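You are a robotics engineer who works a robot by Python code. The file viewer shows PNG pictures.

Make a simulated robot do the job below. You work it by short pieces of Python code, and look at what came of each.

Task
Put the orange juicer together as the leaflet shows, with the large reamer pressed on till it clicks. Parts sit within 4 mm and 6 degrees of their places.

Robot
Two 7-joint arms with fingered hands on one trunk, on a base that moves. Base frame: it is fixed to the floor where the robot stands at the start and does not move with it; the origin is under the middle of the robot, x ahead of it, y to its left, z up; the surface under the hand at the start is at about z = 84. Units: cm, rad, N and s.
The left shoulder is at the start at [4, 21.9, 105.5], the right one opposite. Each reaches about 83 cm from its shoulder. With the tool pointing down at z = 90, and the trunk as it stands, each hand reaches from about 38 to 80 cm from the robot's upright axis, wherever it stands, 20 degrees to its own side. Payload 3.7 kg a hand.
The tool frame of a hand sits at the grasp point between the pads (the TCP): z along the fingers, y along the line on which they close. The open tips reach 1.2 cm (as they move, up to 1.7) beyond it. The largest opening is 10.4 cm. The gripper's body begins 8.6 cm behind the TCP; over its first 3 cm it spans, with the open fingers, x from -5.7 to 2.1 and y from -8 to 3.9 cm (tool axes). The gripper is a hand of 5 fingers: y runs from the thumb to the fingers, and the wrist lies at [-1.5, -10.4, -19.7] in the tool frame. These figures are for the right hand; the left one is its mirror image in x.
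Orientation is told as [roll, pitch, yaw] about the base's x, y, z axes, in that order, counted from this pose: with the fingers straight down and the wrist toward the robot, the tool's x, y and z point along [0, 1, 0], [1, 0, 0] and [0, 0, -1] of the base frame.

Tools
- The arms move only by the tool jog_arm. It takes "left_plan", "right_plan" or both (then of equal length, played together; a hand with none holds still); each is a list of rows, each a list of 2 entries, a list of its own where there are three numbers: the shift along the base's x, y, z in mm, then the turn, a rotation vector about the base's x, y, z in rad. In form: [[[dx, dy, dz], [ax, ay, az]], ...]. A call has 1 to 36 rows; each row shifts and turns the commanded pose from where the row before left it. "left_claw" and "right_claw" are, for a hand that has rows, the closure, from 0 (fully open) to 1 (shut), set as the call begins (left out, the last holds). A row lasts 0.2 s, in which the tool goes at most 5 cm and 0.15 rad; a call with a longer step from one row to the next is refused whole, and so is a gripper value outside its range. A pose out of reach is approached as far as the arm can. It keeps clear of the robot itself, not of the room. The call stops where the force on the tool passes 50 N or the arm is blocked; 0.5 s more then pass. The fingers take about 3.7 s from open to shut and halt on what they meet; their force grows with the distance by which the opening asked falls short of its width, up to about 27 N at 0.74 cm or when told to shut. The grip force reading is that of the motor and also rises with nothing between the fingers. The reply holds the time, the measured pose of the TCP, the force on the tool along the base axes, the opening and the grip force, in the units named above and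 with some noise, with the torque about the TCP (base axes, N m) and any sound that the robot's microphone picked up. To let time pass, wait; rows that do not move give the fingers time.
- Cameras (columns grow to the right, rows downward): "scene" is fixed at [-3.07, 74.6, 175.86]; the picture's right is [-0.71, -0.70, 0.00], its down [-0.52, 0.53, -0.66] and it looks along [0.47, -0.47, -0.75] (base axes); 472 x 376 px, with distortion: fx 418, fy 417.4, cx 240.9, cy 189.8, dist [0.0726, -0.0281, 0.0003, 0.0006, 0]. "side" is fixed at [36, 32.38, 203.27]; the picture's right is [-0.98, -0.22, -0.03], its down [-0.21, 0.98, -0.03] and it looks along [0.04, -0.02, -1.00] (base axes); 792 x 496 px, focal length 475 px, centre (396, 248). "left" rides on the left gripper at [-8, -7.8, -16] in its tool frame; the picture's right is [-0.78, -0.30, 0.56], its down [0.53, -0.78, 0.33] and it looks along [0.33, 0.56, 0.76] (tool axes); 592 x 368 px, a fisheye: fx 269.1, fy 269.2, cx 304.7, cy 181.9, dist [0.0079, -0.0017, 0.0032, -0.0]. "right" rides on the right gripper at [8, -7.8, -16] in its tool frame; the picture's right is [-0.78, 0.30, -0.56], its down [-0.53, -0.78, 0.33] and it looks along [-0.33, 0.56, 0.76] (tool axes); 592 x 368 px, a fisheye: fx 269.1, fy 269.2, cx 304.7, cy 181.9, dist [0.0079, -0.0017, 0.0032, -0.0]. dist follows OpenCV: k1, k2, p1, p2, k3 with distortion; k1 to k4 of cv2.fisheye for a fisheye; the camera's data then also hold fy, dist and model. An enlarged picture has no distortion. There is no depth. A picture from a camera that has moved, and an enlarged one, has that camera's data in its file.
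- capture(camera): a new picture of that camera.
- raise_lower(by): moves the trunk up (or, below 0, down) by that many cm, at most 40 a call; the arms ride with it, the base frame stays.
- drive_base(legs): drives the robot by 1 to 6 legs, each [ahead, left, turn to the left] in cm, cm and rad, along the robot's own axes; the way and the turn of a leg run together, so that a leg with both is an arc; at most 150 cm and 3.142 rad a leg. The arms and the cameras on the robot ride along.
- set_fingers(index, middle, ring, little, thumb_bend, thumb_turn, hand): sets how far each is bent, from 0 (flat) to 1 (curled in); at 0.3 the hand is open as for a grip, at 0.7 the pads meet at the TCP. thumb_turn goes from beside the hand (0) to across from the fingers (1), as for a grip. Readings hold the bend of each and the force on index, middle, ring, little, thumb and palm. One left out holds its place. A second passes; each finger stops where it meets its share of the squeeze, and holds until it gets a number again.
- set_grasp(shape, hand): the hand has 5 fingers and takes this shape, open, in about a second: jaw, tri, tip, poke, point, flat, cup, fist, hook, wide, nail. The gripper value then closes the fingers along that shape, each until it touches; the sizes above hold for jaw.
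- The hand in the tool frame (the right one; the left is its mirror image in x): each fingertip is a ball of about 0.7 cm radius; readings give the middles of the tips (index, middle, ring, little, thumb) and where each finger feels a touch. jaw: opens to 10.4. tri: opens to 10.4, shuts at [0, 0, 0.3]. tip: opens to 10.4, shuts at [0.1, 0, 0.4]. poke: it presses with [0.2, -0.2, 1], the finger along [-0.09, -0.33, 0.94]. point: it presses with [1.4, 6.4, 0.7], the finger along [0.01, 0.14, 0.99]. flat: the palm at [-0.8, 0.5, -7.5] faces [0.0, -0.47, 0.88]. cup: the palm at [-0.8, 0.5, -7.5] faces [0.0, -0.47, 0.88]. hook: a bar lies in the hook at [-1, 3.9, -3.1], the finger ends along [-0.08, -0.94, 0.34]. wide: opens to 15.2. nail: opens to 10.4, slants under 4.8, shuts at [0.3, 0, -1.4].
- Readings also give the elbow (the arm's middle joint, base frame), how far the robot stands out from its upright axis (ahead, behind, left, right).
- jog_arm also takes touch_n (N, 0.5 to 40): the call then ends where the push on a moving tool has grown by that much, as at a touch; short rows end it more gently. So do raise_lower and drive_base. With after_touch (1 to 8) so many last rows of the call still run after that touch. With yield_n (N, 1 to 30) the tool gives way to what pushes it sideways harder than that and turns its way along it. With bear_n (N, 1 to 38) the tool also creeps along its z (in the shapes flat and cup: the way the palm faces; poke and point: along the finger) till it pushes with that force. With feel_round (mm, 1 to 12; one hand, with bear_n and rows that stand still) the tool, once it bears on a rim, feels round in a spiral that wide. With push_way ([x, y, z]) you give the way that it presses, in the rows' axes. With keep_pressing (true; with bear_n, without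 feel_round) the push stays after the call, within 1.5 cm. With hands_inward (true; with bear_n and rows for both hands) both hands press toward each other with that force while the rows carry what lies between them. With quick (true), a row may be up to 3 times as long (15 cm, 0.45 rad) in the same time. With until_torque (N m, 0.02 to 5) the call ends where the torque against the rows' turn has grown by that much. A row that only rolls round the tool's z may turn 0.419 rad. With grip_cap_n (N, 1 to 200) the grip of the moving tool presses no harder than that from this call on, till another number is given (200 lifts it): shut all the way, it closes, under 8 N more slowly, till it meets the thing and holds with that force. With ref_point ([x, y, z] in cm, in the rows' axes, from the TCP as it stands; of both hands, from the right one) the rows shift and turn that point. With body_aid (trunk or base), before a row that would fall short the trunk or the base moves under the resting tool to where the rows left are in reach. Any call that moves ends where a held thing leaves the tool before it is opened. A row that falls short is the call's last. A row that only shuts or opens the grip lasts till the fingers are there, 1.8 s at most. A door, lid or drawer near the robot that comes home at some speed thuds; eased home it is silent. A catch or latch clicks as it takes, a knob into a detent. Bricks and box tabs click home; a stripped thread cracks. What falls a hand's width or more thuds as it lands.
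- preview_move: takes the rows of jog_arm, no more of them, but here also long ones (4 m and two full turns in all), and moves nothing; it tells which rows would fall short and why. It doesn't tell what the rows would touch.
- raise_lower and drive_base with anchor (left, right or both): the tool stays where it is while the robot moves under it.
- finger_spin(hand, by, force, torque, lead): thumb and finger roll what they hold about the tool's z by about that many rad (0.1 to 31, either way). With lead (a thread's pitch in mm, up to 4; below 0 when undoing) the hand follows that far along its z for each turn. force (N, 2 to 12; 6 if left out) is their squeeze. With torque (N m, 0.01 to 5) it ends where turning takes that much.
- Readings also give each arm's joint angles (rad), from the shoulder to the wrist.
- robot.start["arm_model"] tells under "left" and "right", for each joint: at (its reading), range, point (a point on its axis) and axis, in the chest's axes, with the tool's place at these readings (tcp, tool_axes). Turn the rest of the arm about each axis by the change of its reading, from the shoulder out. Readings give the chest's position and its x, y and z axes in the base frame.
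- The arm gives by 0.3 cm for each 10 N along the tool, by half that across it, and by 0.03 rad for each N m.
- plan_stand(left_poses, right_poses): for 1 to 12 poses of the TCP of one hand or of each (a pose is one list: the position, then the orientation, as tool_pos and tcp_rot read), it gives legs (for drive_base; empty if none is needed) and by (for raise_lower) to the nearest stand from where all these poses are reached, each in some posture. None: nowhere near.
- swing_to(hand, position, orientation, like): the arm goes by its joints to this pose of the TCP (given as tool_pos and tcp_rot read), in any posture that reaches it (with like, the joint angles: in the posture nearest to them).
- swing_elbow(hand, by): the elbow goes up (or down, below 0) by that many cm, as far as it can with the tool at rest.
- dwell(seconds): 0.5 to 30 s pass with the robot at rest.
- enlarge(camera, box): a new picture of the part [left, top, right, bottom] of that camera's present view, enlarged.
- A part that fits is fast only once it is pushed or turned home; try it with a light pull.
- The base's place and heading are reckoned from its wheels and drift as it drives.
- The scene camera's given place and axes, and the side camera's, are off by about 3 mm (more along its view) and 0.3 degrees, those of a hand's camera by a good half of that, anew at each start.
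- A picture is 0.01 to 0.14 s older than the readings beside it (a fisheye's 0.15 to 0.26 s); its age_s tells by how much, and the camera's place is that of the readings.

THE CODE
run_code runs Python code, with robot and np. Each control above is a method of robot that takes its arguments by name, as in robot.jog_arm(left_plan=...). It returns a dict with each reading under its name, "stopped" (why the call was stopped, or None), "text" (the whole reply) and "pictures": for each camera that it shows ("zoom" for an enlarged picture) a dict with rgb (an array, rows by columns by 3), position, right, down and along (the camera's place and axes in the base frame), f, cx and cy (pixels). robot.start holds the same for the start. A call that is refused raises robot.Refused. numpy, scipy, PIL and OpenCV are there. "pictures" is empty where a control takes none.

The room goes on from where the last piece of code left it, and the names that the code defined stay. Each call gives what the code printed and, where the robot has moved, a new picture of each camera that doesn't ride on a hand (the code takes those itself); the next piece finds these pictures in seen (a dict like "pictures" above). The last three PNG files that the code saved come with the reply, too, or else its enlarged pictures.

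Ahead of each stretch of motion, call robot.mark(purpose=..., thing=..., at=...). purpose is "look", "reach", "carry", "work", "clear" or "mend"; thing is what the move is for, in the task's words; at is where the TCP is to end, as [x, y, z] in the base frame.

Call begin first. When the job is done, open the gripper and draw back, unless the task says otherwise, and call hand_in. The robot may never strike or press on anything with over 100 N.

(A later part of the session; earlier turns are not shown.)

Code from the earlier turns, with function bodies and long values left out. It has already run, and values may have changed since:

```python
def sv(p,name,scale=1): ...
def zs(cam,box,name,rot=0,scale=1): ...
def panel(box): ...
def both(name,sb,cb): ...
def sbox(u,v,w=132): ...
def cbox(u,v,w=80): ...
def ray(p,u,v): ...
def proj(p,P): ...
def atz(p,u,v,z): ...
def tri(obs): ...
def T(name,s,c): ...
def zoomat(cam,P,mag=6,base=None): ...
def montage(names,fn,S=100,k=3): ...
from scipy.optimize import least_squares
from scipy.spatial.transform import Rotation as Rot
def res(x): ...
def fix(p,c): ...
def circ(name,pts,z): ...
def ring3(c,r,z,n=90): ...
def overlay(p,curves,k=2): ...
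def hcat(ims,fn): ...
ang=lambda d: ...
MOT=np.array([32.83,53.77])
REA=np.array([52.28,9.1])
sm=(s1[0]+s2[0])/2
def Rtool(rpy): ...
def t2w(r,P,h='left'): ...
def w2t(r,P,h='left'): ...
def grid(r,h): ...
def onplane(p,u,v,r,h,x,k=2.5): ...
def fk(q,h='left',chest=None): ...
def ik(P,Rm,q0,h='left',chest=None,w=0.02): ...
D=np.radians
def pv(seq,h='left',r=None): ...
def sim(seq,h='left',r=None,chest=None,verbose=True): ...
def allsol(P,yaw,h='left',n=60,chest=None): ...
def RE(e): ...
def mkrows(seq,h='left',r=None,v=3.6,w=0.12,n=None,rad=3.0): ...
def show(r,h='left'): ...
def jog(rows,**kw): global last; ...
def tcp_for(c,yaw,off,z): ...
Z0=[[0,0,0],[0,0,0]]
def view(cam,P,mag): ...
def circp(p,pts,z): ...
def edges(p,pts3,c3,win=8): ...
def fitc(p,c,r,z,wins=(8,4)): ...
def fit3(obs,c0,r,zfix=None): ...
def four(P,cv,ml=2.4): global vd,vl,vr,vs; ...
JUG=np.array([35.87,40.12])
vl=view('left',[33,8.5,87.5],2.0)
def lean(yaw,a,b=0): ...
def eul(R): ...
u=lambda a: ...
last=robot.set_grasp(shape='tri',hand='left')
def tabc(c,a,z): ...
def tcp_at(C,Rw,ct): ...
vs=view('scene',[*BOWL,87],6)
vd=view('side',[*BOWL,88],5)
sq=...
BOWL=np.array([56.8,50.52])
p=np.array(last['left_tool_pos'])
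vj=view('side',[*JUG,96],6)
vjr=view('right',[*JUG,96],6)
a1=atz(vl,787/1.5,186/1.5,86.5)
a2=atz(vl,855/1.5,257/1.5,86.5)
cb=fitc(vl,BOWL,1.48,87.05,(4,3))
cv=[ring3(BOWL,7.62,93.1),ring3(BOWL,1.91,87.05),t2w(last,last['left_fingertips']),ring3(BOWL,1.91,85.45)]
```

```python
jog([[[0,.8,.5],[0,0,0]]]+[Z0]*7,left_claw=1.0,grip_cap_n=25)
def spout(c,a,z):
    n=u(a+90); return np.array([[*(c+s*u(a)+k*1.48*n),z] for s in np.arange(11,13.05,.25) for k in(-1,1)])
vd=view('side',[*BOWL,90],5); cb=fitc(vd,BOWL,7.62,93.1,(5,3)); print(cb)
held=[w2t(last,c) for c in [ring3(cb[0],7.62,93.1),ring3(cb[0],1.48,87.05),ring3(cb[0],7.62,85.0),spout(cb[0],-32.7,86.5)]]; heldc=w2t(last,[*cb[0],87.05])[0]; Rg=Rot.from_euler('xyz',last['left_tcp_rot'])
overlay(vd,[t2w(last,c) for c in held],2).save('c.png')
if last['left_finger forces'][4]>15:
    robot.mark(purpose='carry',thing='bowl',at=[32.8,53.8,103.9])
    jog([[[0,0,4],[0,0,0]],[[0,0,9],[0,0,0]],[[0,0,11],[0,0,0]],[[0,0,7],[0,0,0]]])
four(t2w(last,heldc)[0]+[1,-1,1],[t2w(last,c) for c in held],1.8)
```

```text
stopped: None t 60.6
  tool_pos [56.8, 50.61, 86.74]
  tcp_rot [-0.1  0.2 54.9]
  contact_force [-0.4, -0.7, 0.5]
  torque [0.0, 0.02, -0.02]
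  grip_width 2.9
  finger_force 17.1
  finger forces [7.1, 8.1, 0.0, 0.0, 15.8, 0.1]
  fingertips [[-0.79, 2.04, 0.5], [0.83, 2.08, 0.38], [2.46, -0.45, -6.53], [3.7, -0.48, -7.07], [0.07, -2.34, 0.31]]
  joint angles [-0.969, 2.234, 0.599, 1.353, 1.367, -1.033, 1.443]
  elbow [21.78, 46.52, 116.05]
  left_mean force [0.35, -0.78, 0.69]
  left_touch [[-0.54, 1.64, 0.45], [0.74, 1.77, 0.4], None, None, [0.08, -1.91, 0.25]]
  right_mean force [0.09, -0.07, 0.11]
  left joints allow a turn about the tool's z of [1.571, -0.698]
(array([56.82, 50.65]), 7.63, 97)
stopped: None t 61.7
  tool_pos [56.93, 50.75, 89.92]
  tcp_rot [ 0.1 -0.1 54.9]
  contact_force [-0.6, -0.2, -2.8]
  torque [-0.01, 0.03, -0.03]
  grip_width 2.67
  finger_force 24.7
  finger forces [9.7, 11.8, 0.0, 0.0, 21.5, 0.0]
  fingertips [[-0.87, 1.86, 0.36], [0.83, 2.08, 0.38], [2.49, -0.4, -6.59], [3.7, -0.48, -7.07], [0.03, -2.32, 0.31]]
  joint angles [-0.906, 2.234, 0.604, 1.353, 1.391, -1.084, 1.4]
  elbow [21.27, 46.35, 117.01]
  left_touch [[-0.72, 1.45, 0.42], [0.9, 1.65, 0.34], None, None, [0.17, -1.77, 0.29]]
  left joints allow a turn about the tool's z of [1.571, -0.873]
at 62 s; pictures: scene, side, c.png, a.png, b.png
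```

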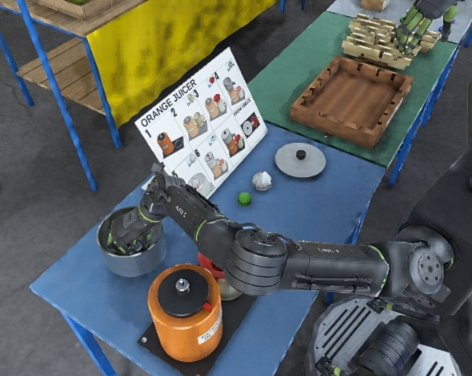

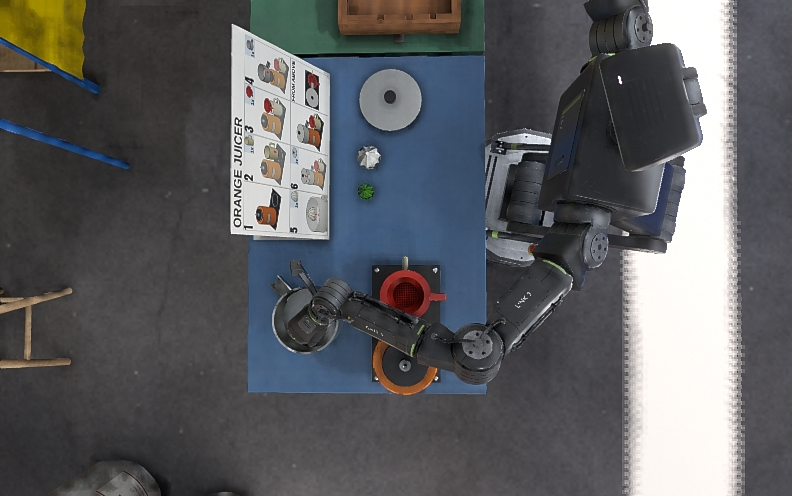

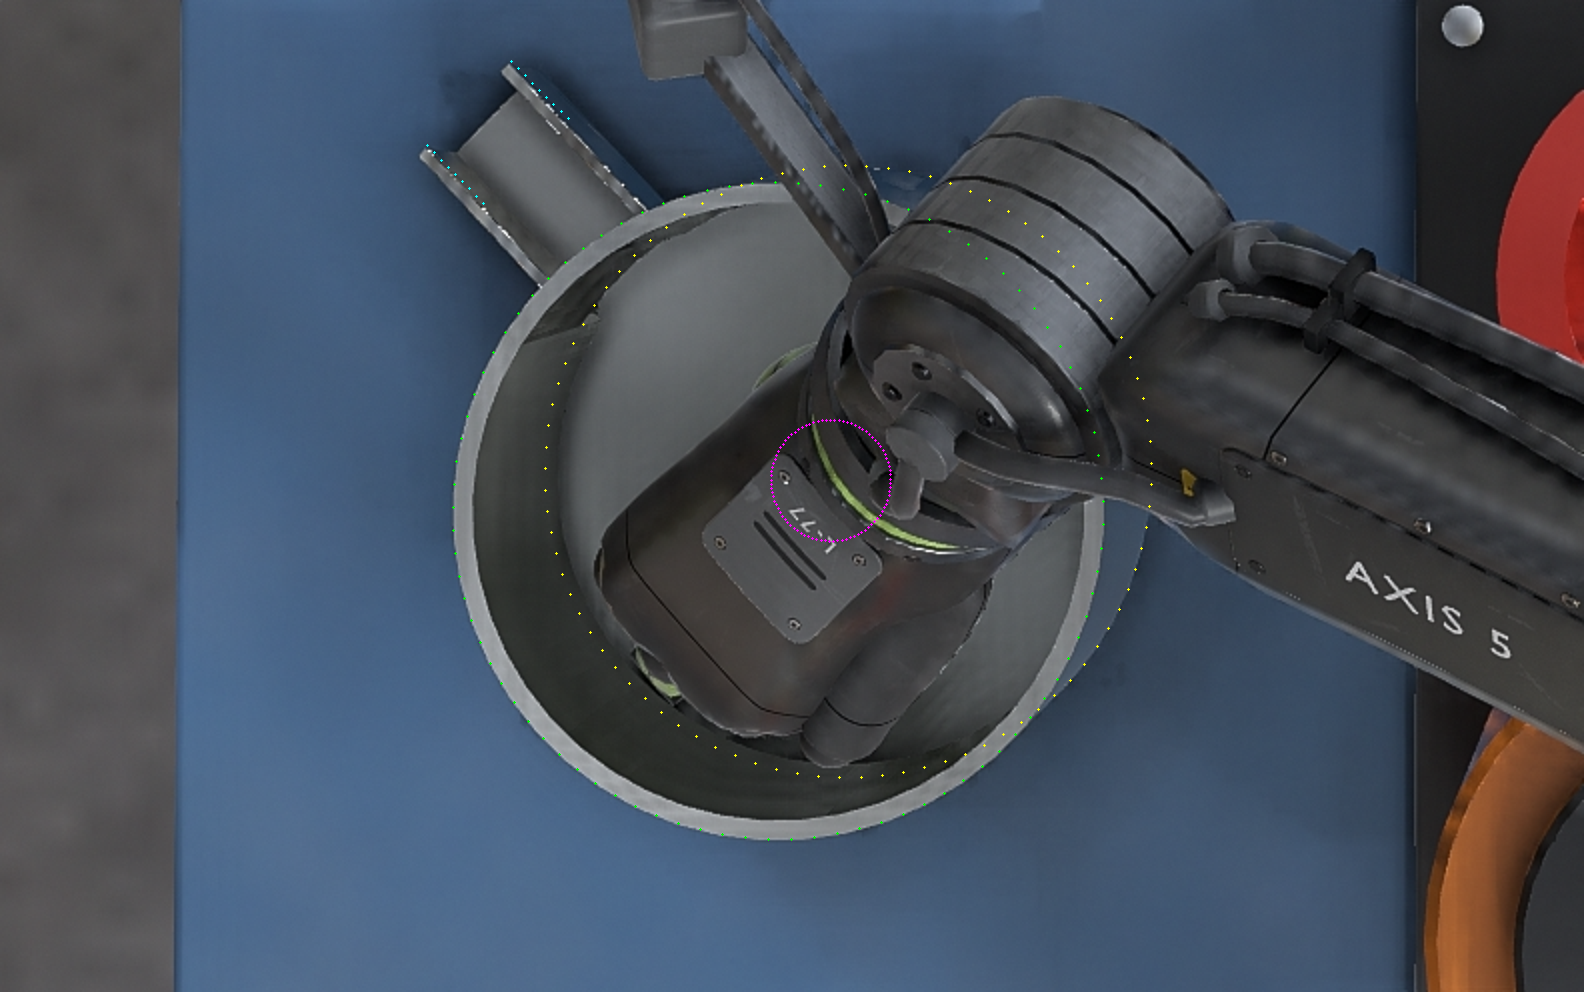

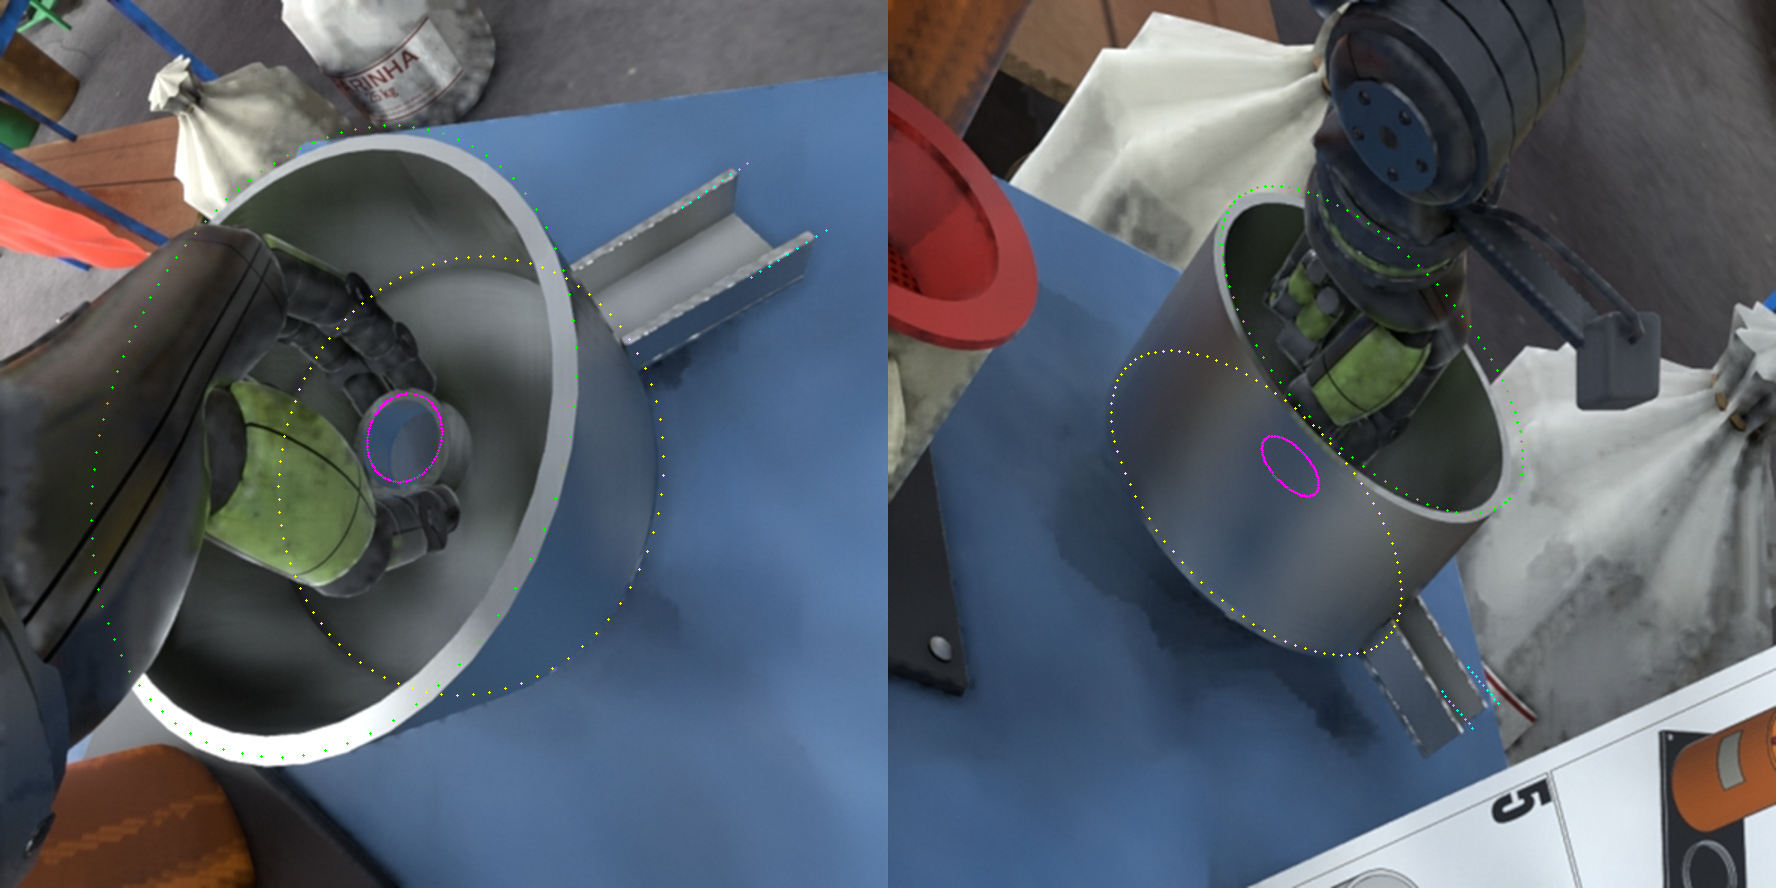

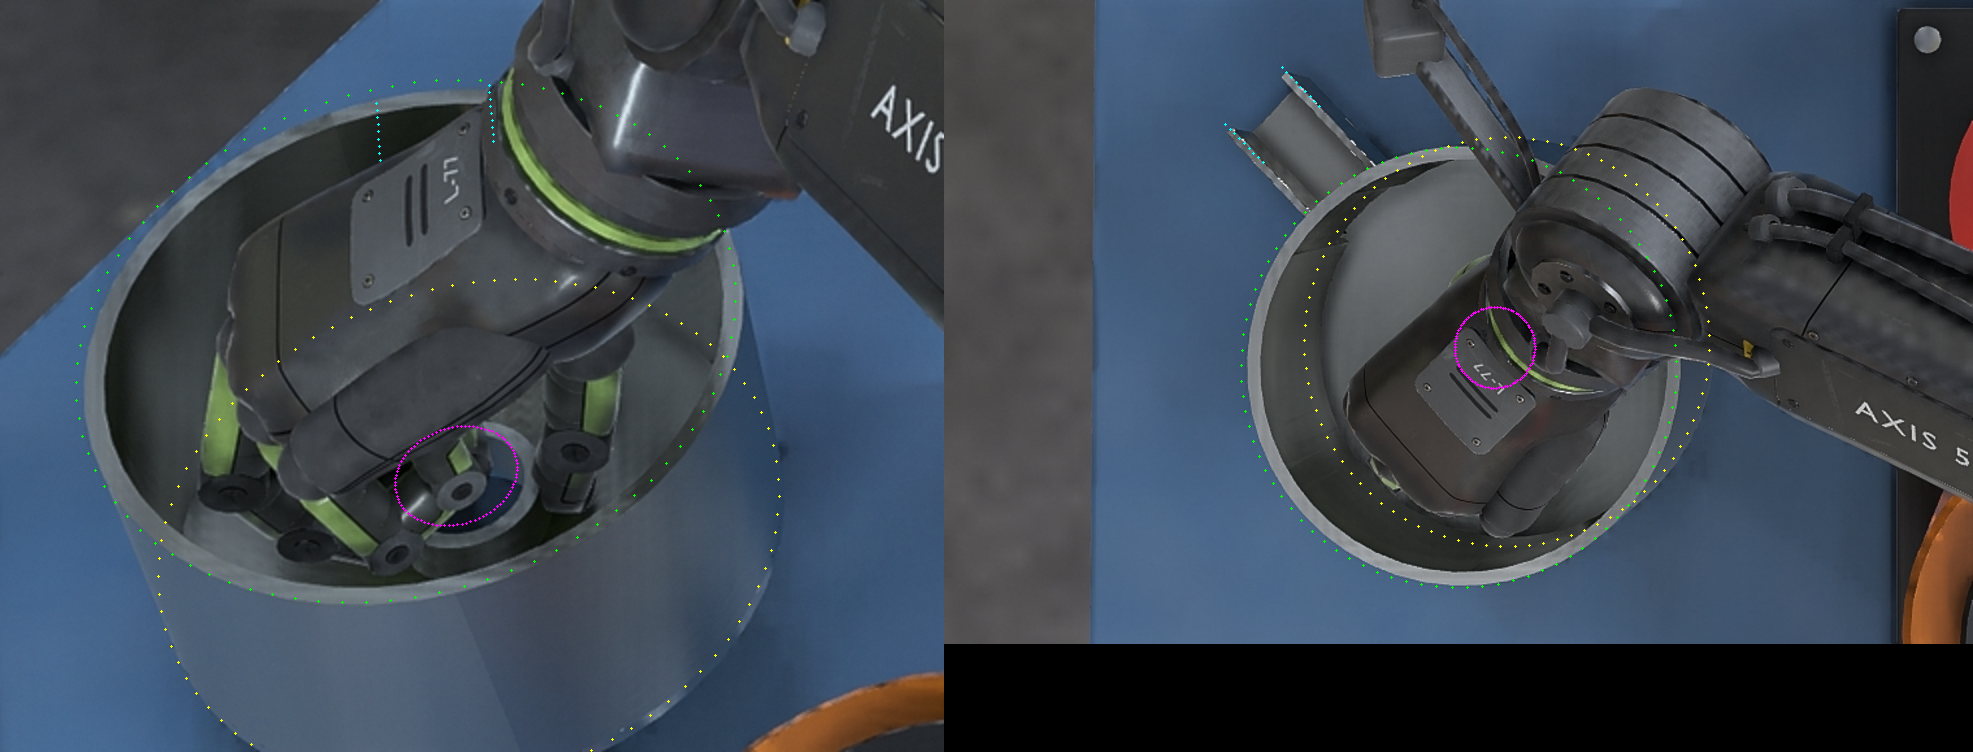

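```python
Rt=Rot.from_euler('z',D(-77.5+32.4))*Rg
pt=tcp_at([*MOT,104.05],Rt,heldc); print(pt,heldc)
rows=mkrows([([55,51,101],48),([49,52,110.6],34),(np.r_[pt[:2]+[.6,0],110.8],Rt),(np.r_[pt[:2],107.4],Rt)],v=2.2,w=.1,rad=1.8)
o=robot.preview_move(left_plan=rows); print(len(rows),o['text'])
if 'every row' in o['text']: jog(rows)
P=t2w(last,heldc)[0]; print(P)
four(P+[0,-1.5,1],[t2w(last,c) for c in held]+[ring3(MOT,.4,106.15),ring3(MOT,7,100.7)],1.8)
```

```text
[ 32.79  53.75 103.74] [ 0.01  0.04 -0.31]
21 every row is in reach
left fingertips at the last pose, as now bent (base frame): [[34.7, 53.1, 107.1], [34.6, 54.9, 107.1], [31.9, 56.1, 114.1], [31.6, 57.2, 114.6], [30.4, 53.4, 107.2]]
stopped: None t 67.3
  tool_pos [32.68, 53.63, 107.48]
  tcp_rot [-0.2  0.2  9.8]
  contact_force [-0.1, -0.4, -2.4]
  torque [0.03, 0.02, 0.03]
  grip_width 2.63
  finger_force 25.2
  finger forces [9.6, 11.9, 0.0, 0.0, 21.4, 0.0]
  fingertips [[-0.87, 1.86, 0.36], [0.83, 2.08, 0.38], [2.49, -0.4, -6.59], [3.7, -0.48, -7.07], [0.03, -2.32, 0.31]]
  joint angles [0.18, 1.426, 0.801, 1.751, 1.391, -1.932, 0.182]
  elbow [5.9, 53.52, 102.8]
  left_touch [[-0.59, 1.48, 0.41], [0.85, 1.71, 0.39], None, None, [0.08, -1.87, 0.37]]
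  left joints allow a turn about the tool's z of [1.745, -0.524]
[ 32.72  53.65 107.79]
at 67 s; pictures: scene, side, a.png, b.png
```

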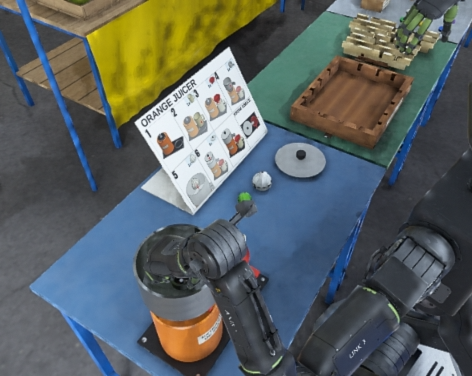

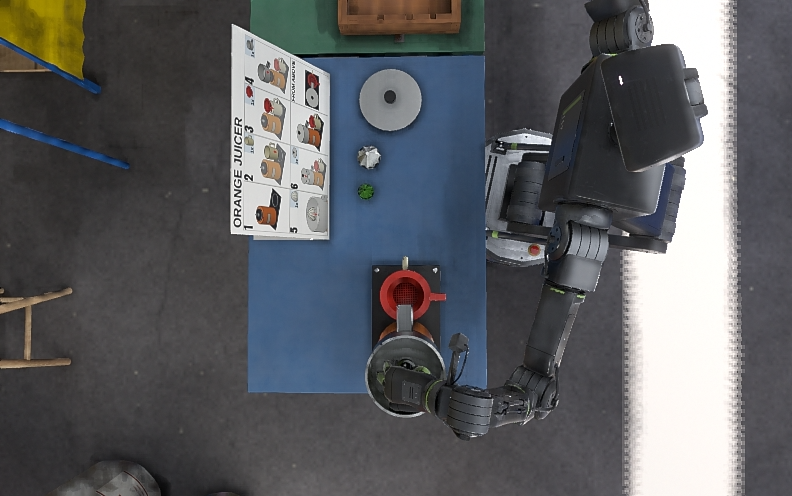

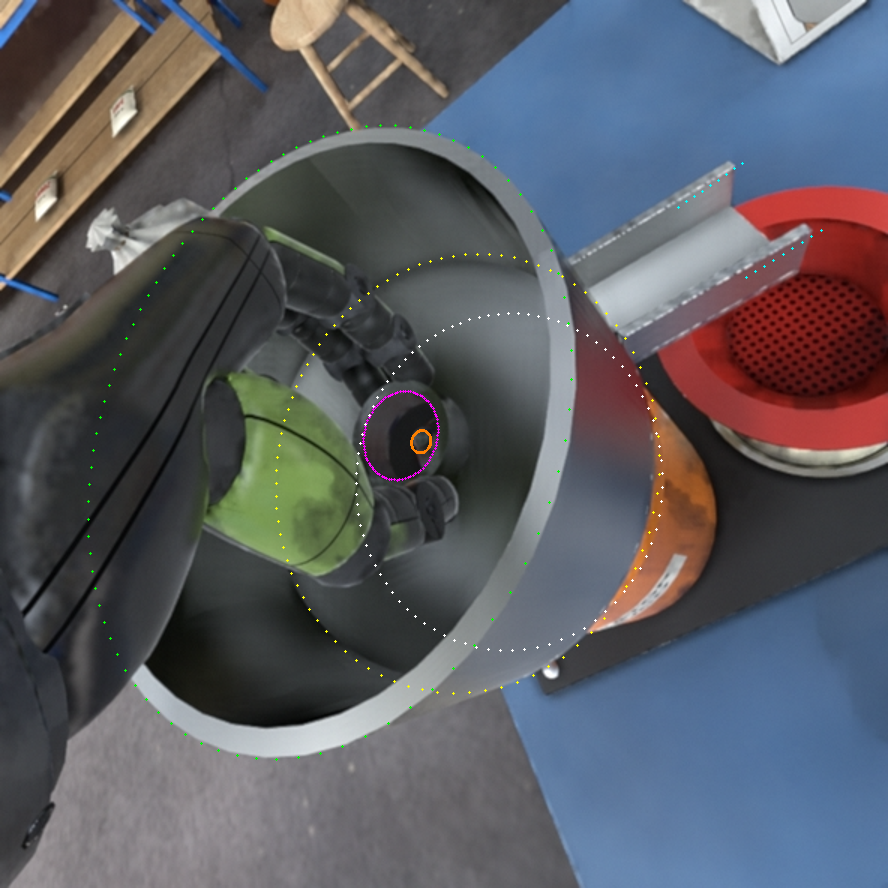

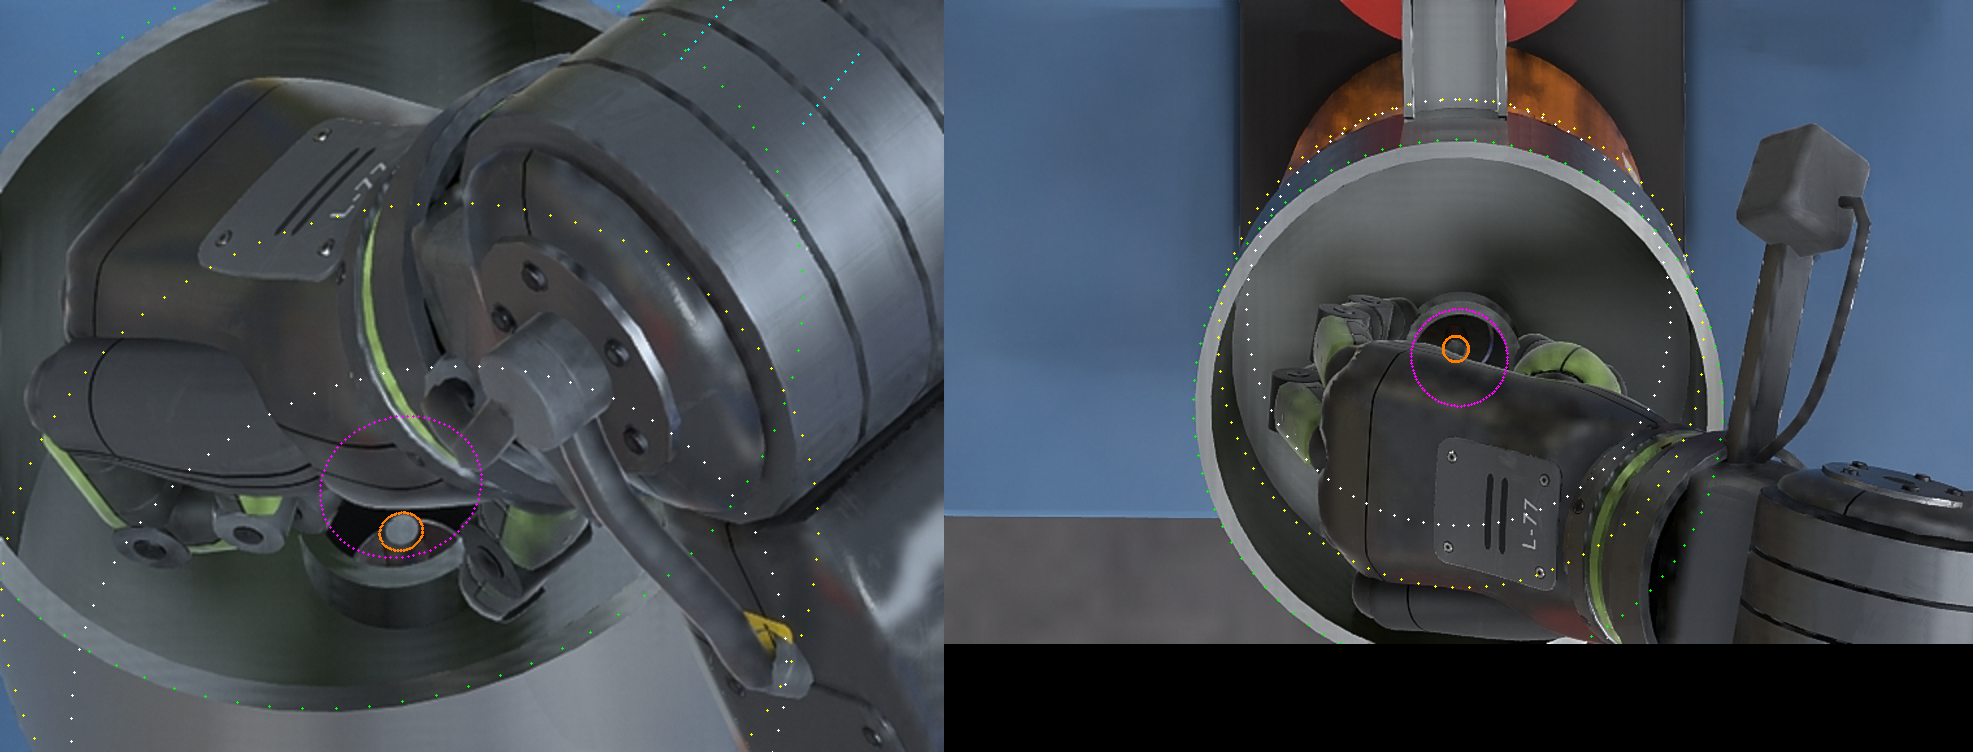

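```python
def fitpose(items,c0,wins=(8,4,3)):
    """items: (picture, radius, height over the centre point); gives centre and axis tilt"""
    x=np.r_[c0,0,0.]
    def circle(x,r,h,n=121):
        R=Rot.from_rotvec([x[3],x[4],0]); return x[:3]+R.apply(ring3([0,0],r,h,n)[:-1])
    for w in wins:
        data=[]
        for p,r,h in items:
            E=edges(p,circle(x,r,h),x[:3],w)
            if len(E): data.append((np.array(p['position']),np.array([ray(p,a,b)[1] for a,b in E]),r,h))
        def f(x):
            n=Rot.from_rotvec([x[3],x[4],0]).apply([0,0,1]); out=[]
            for o,d,r,h in data:
                c=x[:3]+h*n; P=o+d*(((c-o)@n)/(d@n))[:,None]; out.append(np.linalg.norm(P-c,axis=1)-r)
            return np.concatenate(out)
        s=least_squares(f,x,loss='cauchy',f_scale=.03); x=s.x
    return x,int((abs(s.fun)<.05).sum()),len(s.fun),circle
def bowlfit(P):
    vd=view('side',P+[0,-2,1],4); vs=view('scene',P,3.2)
    x,n,m,circle=fitpose([(vd,7.62,6.05),(vd,7.13,6.05),(vs,7.62,6.05),(vs,7.13,6.05),(vd,1.48,0),(vs,1.48,0),(vs,7.62,-2.05),(vd,7.62,-2.05)],P)
    print(x[:3],np.degrees(x[3:]),n,m)
    R=Rot.from_rotvec([x[3],x[4],0])
    cv=[circle(x,7.62,6.05),circle(x,1.48,0),circle(x,7.62,-2.05),x[:3]+R.apply(spout(np.zeros(2),-77.5,-.55))]
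    hcat([overlay(vd,cv,2).crop((400,0,1200,992)),overlay(vs,cv,2.6)],'a.png'); return x,vd
x,vd=bowlfit(P)
```

```text
[ 32.66  53.81 107.74] [ 1.05 -0.04] 540 741
at 67 s; pictures: none, as the robot has not moved
```

View /workdir/runs/start0/a.png

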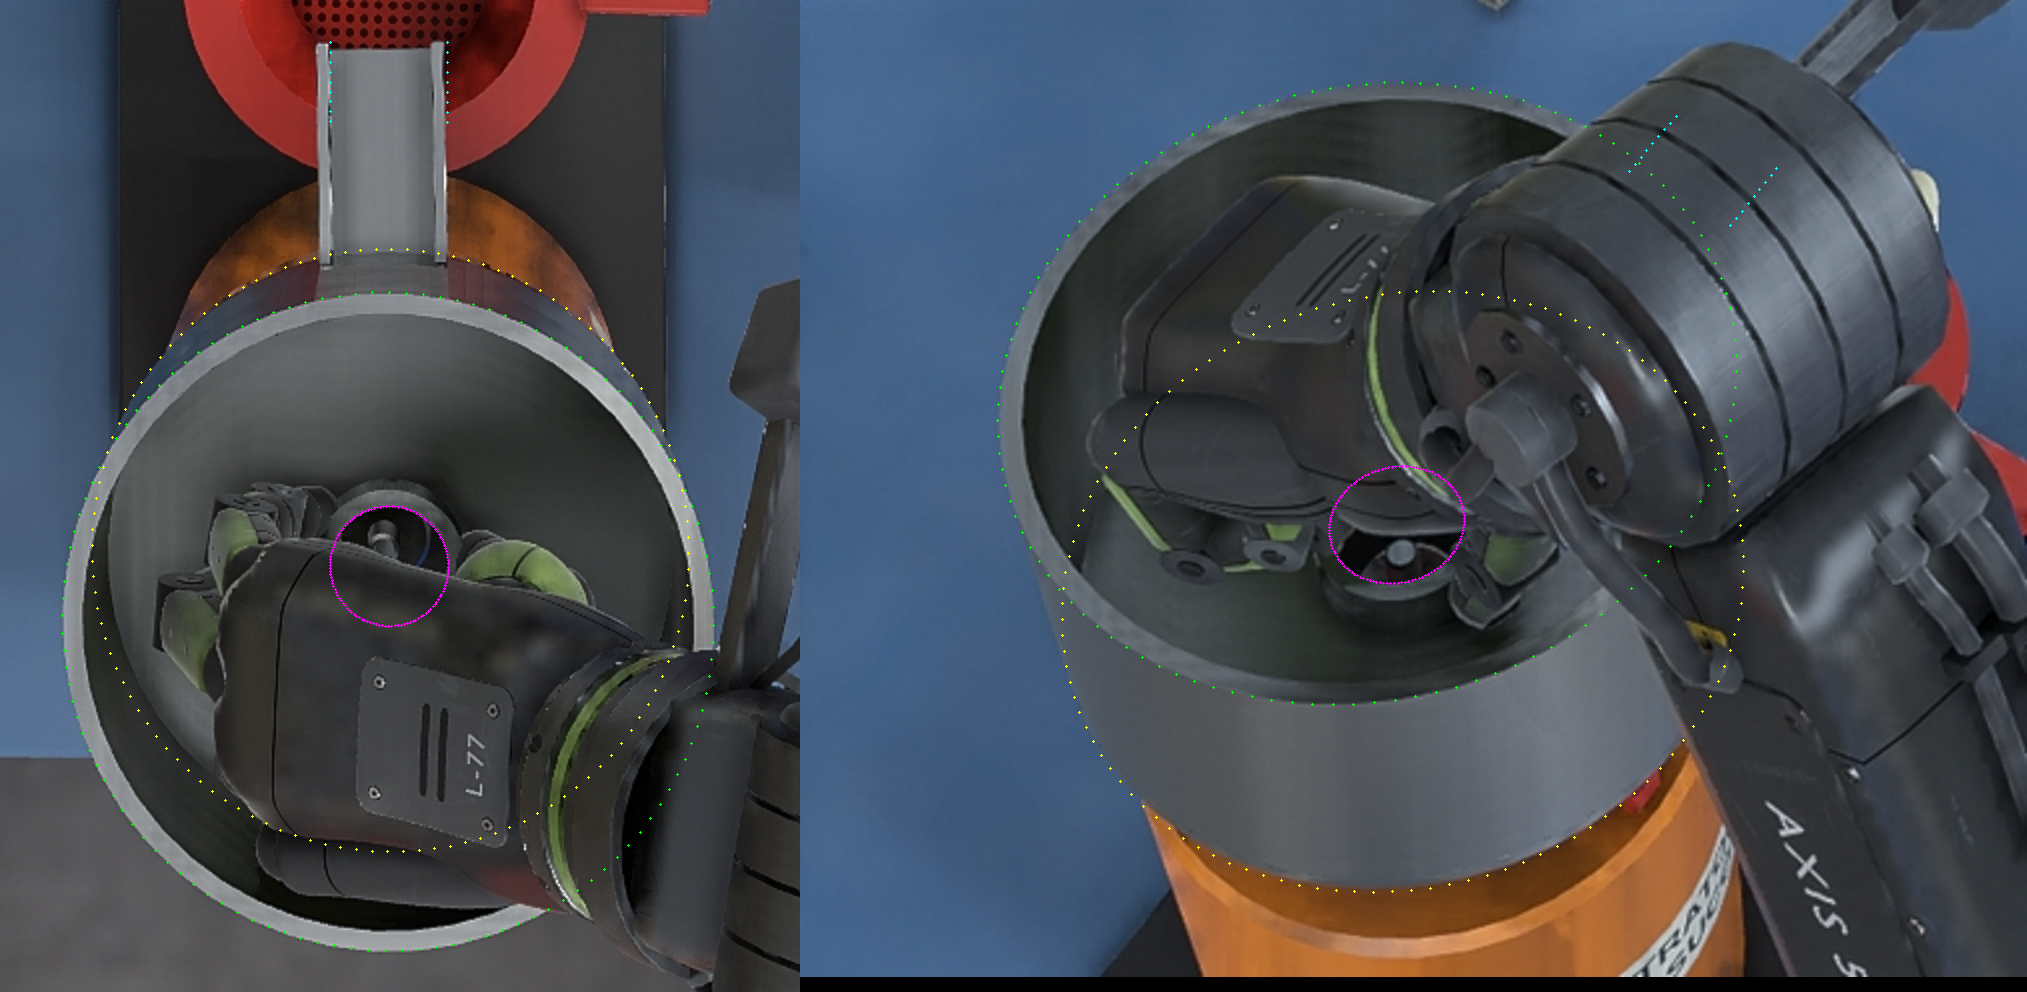

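```python
jog([[[.85,-.2,-2.5],[-.009,0,-.0075]]]*2+[[[0,0,-4],[0,0,0]]]*5+[[[0,0,-2.5],[0,0,0]]]*7,touch_n=6)
P=t2w(last,heldc)[0]; print(P)
x,vd=bowlfit(P)
```

```text
stopped: stopped in row 14 (left hand): the force on the tool changed by as much as was asked; the commanded pose now lies on the row's line, as far along as the tool got t 70.7
  tool_pos [32.89, 53.67, 104.0]
  tcp_rot [-1.   0.2  9.3]
  contact_force [0.1, 0.2, -1.6]
  torque [0.02, 0.06, 0.01]
  grip_width 2.54
  finger_force 25.0
  finger forces [11.0, 14.5, 0.0, 0.0, 24.2, 0.1]
  fingertips [[-1.02, 1.76, 0.34], [0.79, 2.11, 0.41], [2.49, -0.4, -6.59], [3.7, -0.48, -7.07], [0.22, -2.29, 0.33]]
  joint angles [0.122, 1.311, 0.853, 1.812, 1.326, -1.934, 0.154]
  elbow [6.23, 53.11, 98.91]
  left_touch [[-0.64, 1.48, 0.3], [0.82, 1.68, 0.44], None, None, [0.24, -1.95, 0.32]]
  left joints allow a turn about the tool's z of [1.92, -0.698]
  stopped in row 14 (left hand) the force on the tool changed by as much as was asked; the commanded pose now lies on the row's line, as far along as the tool got
[ 32.93  53.69 104.31]
[ 32.83  53.89 104.2 ] [ 0.03 -0.05] 554 730
at 71 s; pictures: scene, side
```

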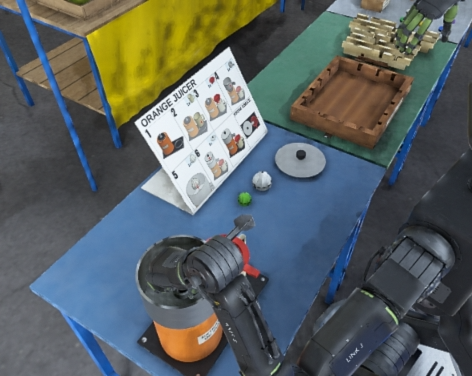

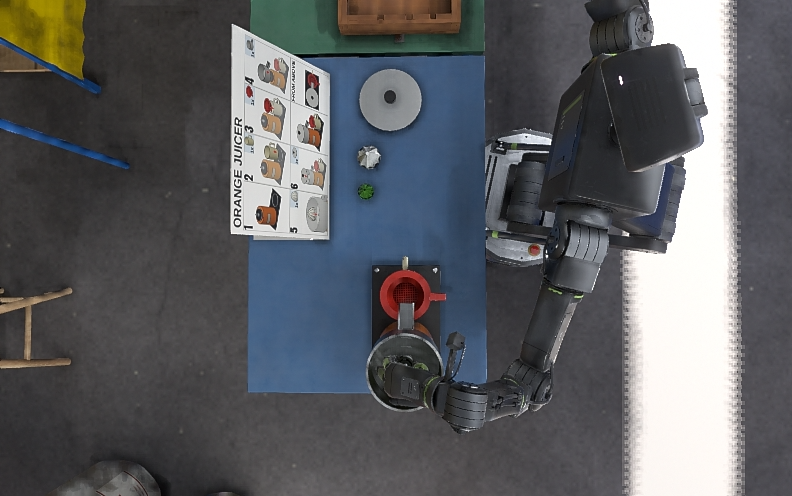

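View /workdir/runs/start0/a.png

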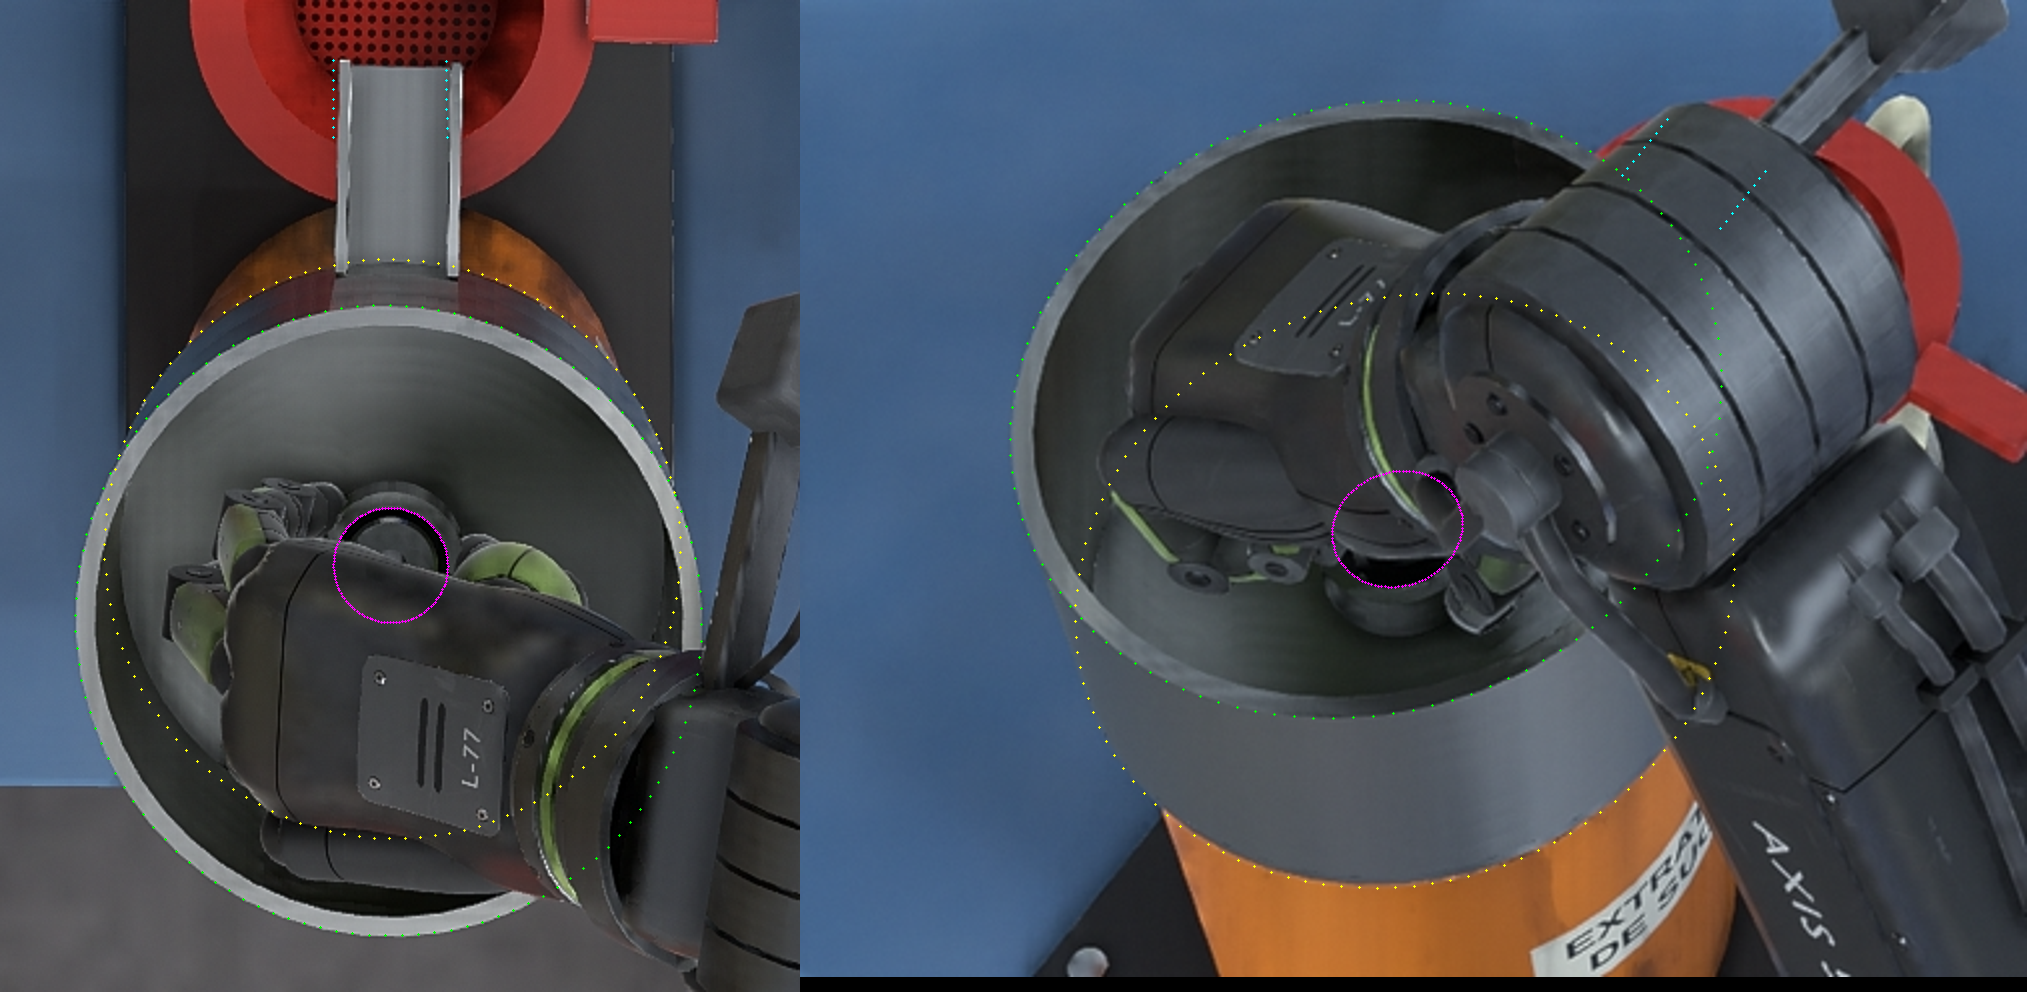

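```python
vd=view('side',[*REA,86],6); vs=view('scene',[*REA,86],6); vr=view('right',[*REA,86],6)
print(fitc(vd,REA,2.94,84.5,(4,3)))
cv=[ring3(REA,2.94,83.95),ring3(REA,2.94,84.95),ring3(REA,2.5,86.0),ring3(REA,1.8,87.1)]
hcat([overlay(vd,cv,4).crop((1200,620,2000,1420)),overlay(vr,cv,4).crop((784,784,1584,1584))],'b.png')
p=np.array(last['left_tool_pos'])
for y in(-10,-30,-50):
    sq=[(p+[0,0,10],9),([42,36,113],-10),([*(REA+[-1,2]),97],y),([*REA,85.2],y),([*(REA+[-1,2]),97],y),([42,36,113],-10),([*MOT,114],-15),([*MOT,106],-15)]
    print(y,pv(sq)['text'].split('\n')[0])
    if y==-30: sim(sq)
```

```text
(array([52.29,  9.11]), 2.99, 97)
-10 left hand would fall short: row 4 (row 4: joint 1, 2 at its end (1 is at the shoulder); short by 2.1 cm and 0.0 rad; another posture of the arm reaches the last pose; with body_aid the robot looks for a place from which the rows are in reach)
-30 every row is in reach
[ 32.89  53.67 114.  ] 9 q [ 0.12  1.65  0.82  1.57  1.55 -1.87  0.16] elbow [  5.  53. 110.] wrist [ 22.  54. 134.] 0.0
[ 42.  36. 113.] -10 q [-0.22  1.98  0.82  1.74  1.91 -1.41  0.31] elbow [  9.  50. 119.] wrist [ 32.  39. 133.] 0.0
[51.28 11.1  97.  ] -30 q [-0.79  2.52  0.89  1.83  1.79 -0.71  0.58] elbow [ 24.  39. 124.] wrist [ 43.  18. 117.] 0.0
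[52.28  9.1  85.2 ] -30 q [-1.11  2.56  0.94  1.84  1.32 -0.63  0.9 ] elbow [ 29.  38. 117.] wrist [ 44.  16. 105.] 0.0
[51.28 11.1  97.  ] -30 q [-0.91  2.46  1.06  1.83  1.69 -0.84  0.61] elbow [ 25.  41. 121.] wrist [ 43.  18. 117.] 0.0
[ 42.  36. 113.] -10 q [-0.42  1.92  1.09  1.74  1.83 -1.5   0.34] elbow [ 10.  51. 117.] wrist [ 32.  39. 133.] 0.0
[ 32.83  53.77 114.  ] -15 q [-0.24  1.66  1.17  1.39  1.74 -1.89 -0.25] elbow [  6.  53. 110.] wrist [ 23.  58. 134.] 0.0
[ 32.83  53.77 106.  ] -15 q [-0.27  1.45  1.14  1.6   1.66 -1.82 -0.25] elbow [  4.  54. 104.] wrist [ 23.  58. 126.] 0.0
-50 every row is in reach
at 71 s; pictures: scene, side, b.png
```

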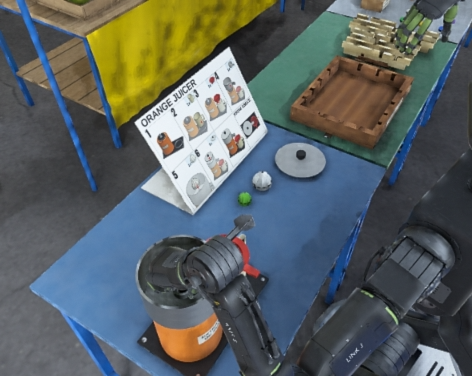

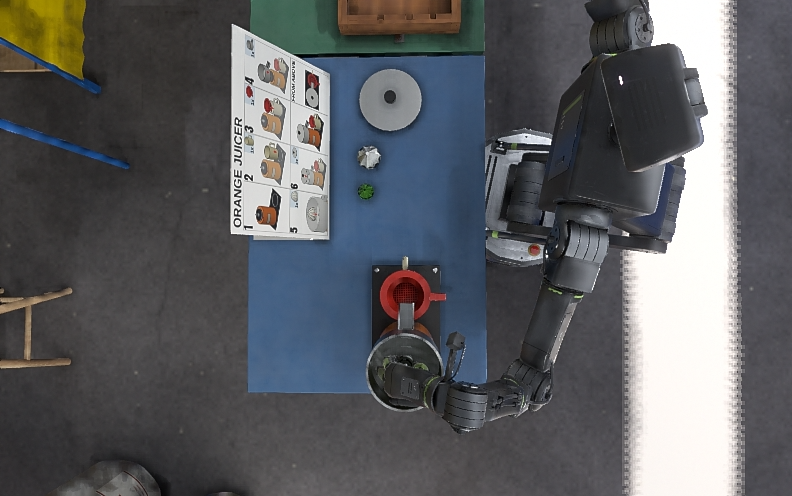

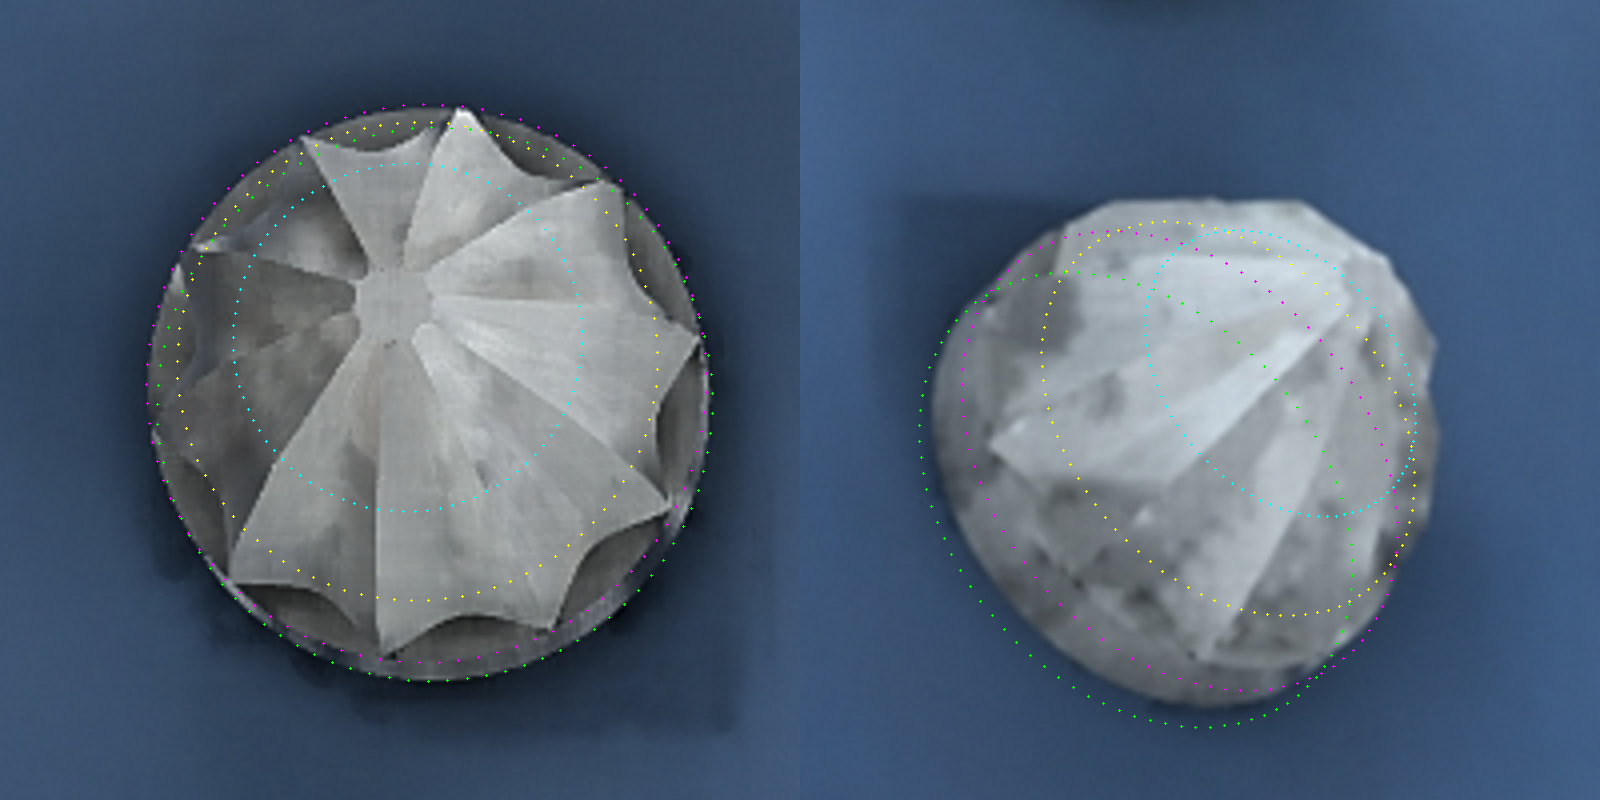

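```python
REA=np.array([52.29,9.11])
p=np.array(last['left_tool_pos'])
robot.mark(purpose='clear',thing='bowl',at=[41,38,113])
jog([[[0,0,-.7],[0,0,0]],Z0,Z0],left_claw=0.5)
jog(mkrows([(p+[0,0,10.3],8),([41,38,113],-12)],v=3.2,rad=1.8))
if last['left_joint angles'][1]>1.7 and last['left_elbow'][2]>112:
    robot.mark(purpose='reach',thing='large reamer',at=[52.3,9.1,85.1])
    jog(mkrows([([*(REA+[-1.5,4]),99],-42),([*REA,92],-45),([*REA,87],-45)],v=3.4,rad=2.5),left_claw=0.25)
    cv=[ring3(REA,2.94,83.95),ring3(REA,2.94,84.9),t2w(last,last['left_fingertips'])]
    four([*REA,86],cv,3)
    import shutil; shutil.copy('a.png','c.png')
    x,_=bowlfit(np.array([*MOT,104.1]))
```

```text
stopped: None t 72.6
  tool_pos [32.93, 53.56, 104.06]
  tcp_rot [-1.2 -0.1  9.2]
  contact_force [1.0, 0.0, 3.8]
  torque [0.05, -0.09, 0.0]
  grip_width 5.4
  finger_force 0.1
  finger forces [0.1, 2.8, 0.0, 0.1, 0.1, 0.1]
  fingertips [[-0.85, 3.3, 0.45], [0.87, 3.74, 0.37], [2.52, -0.72, -5.58], [3.69, -0.78, -6.28], [-0.01, -3.35, 0.27]]
  joint angles [0.124, 1.309, 0.855, 1.81, 1.33, -1.934, 0.15]
  elbow [6.09, 52.92, 99.24]
  left_mean force [1.04, 0.51, 3.52]
  left_touch [None, [1.33, 3.68, 1.2], None, None, None]
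  right_mean force [0.22, -0.22, 0.15]
  left joints allow a turn about the tool's z of [1.92, -0.698]
stopped: None t 75.5
  tool_pos [40.84, 38.07, 112.79]
  tcp_rot [ -0.1   0.7 -12.3]
  contact_force [-1.3, 0.1, 0.6]
  torque [-0.01, 0.02, 0.0]
  grip_width 5.18
  finger_force 0.0
  finger forces [0.0, 0.0, 0.0, 0.1, 0.1, 0.0]
  fingertips [[-0.85, 3.3, 0.45], [0.79, 3.34, 0.4], [2.52, -0.72, -5.58], [3.69, -0.78, -6.28], [-0.01, -3.35, 0.27]]
  joint angles [-0.173, 1.93, 0.787, 1.717, 1.93, -1.443, 0.209]
  elbow [7.62, 51.08, 117.85]
  left joints allow a turn about the tool's z of [1.571, -2.094]
stopped: None t 79.7
  tool_pos [52.38, 9.26, 86.94]
  tcp_rot [  0.1  -0.1 -44.6]
  contact_force [-0.2, -0.6, 0.2]
  torque [0.03, -0.01, 0.0]
  grip_width 7.58
  finger_force 0.0
  finger forces [0.0, 0.0, 0.1, 0.0, 0.0, 0.1]
  fingertips [[-0.92, 4.62, 0.39], [0.83, 4.62, 0.45], [2.52, -0.72, -5.58], [3.69, -0.78, -6.28], [-0.01, -4.69, 0.32]]
  joint angles [-1.056, 2.555, 0.883, 1.756, 1.759, -0.515, 0.293]
  elbow [28.46, 38.23, 118.19]
  left joints allow a turn about the tool's z of [0.524, 0.0]
[ 32.82  53.86 104.22] [ 0.07 -0.19] 760 865
at 80 s; pictures: scene, side, b.png, c.png
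```

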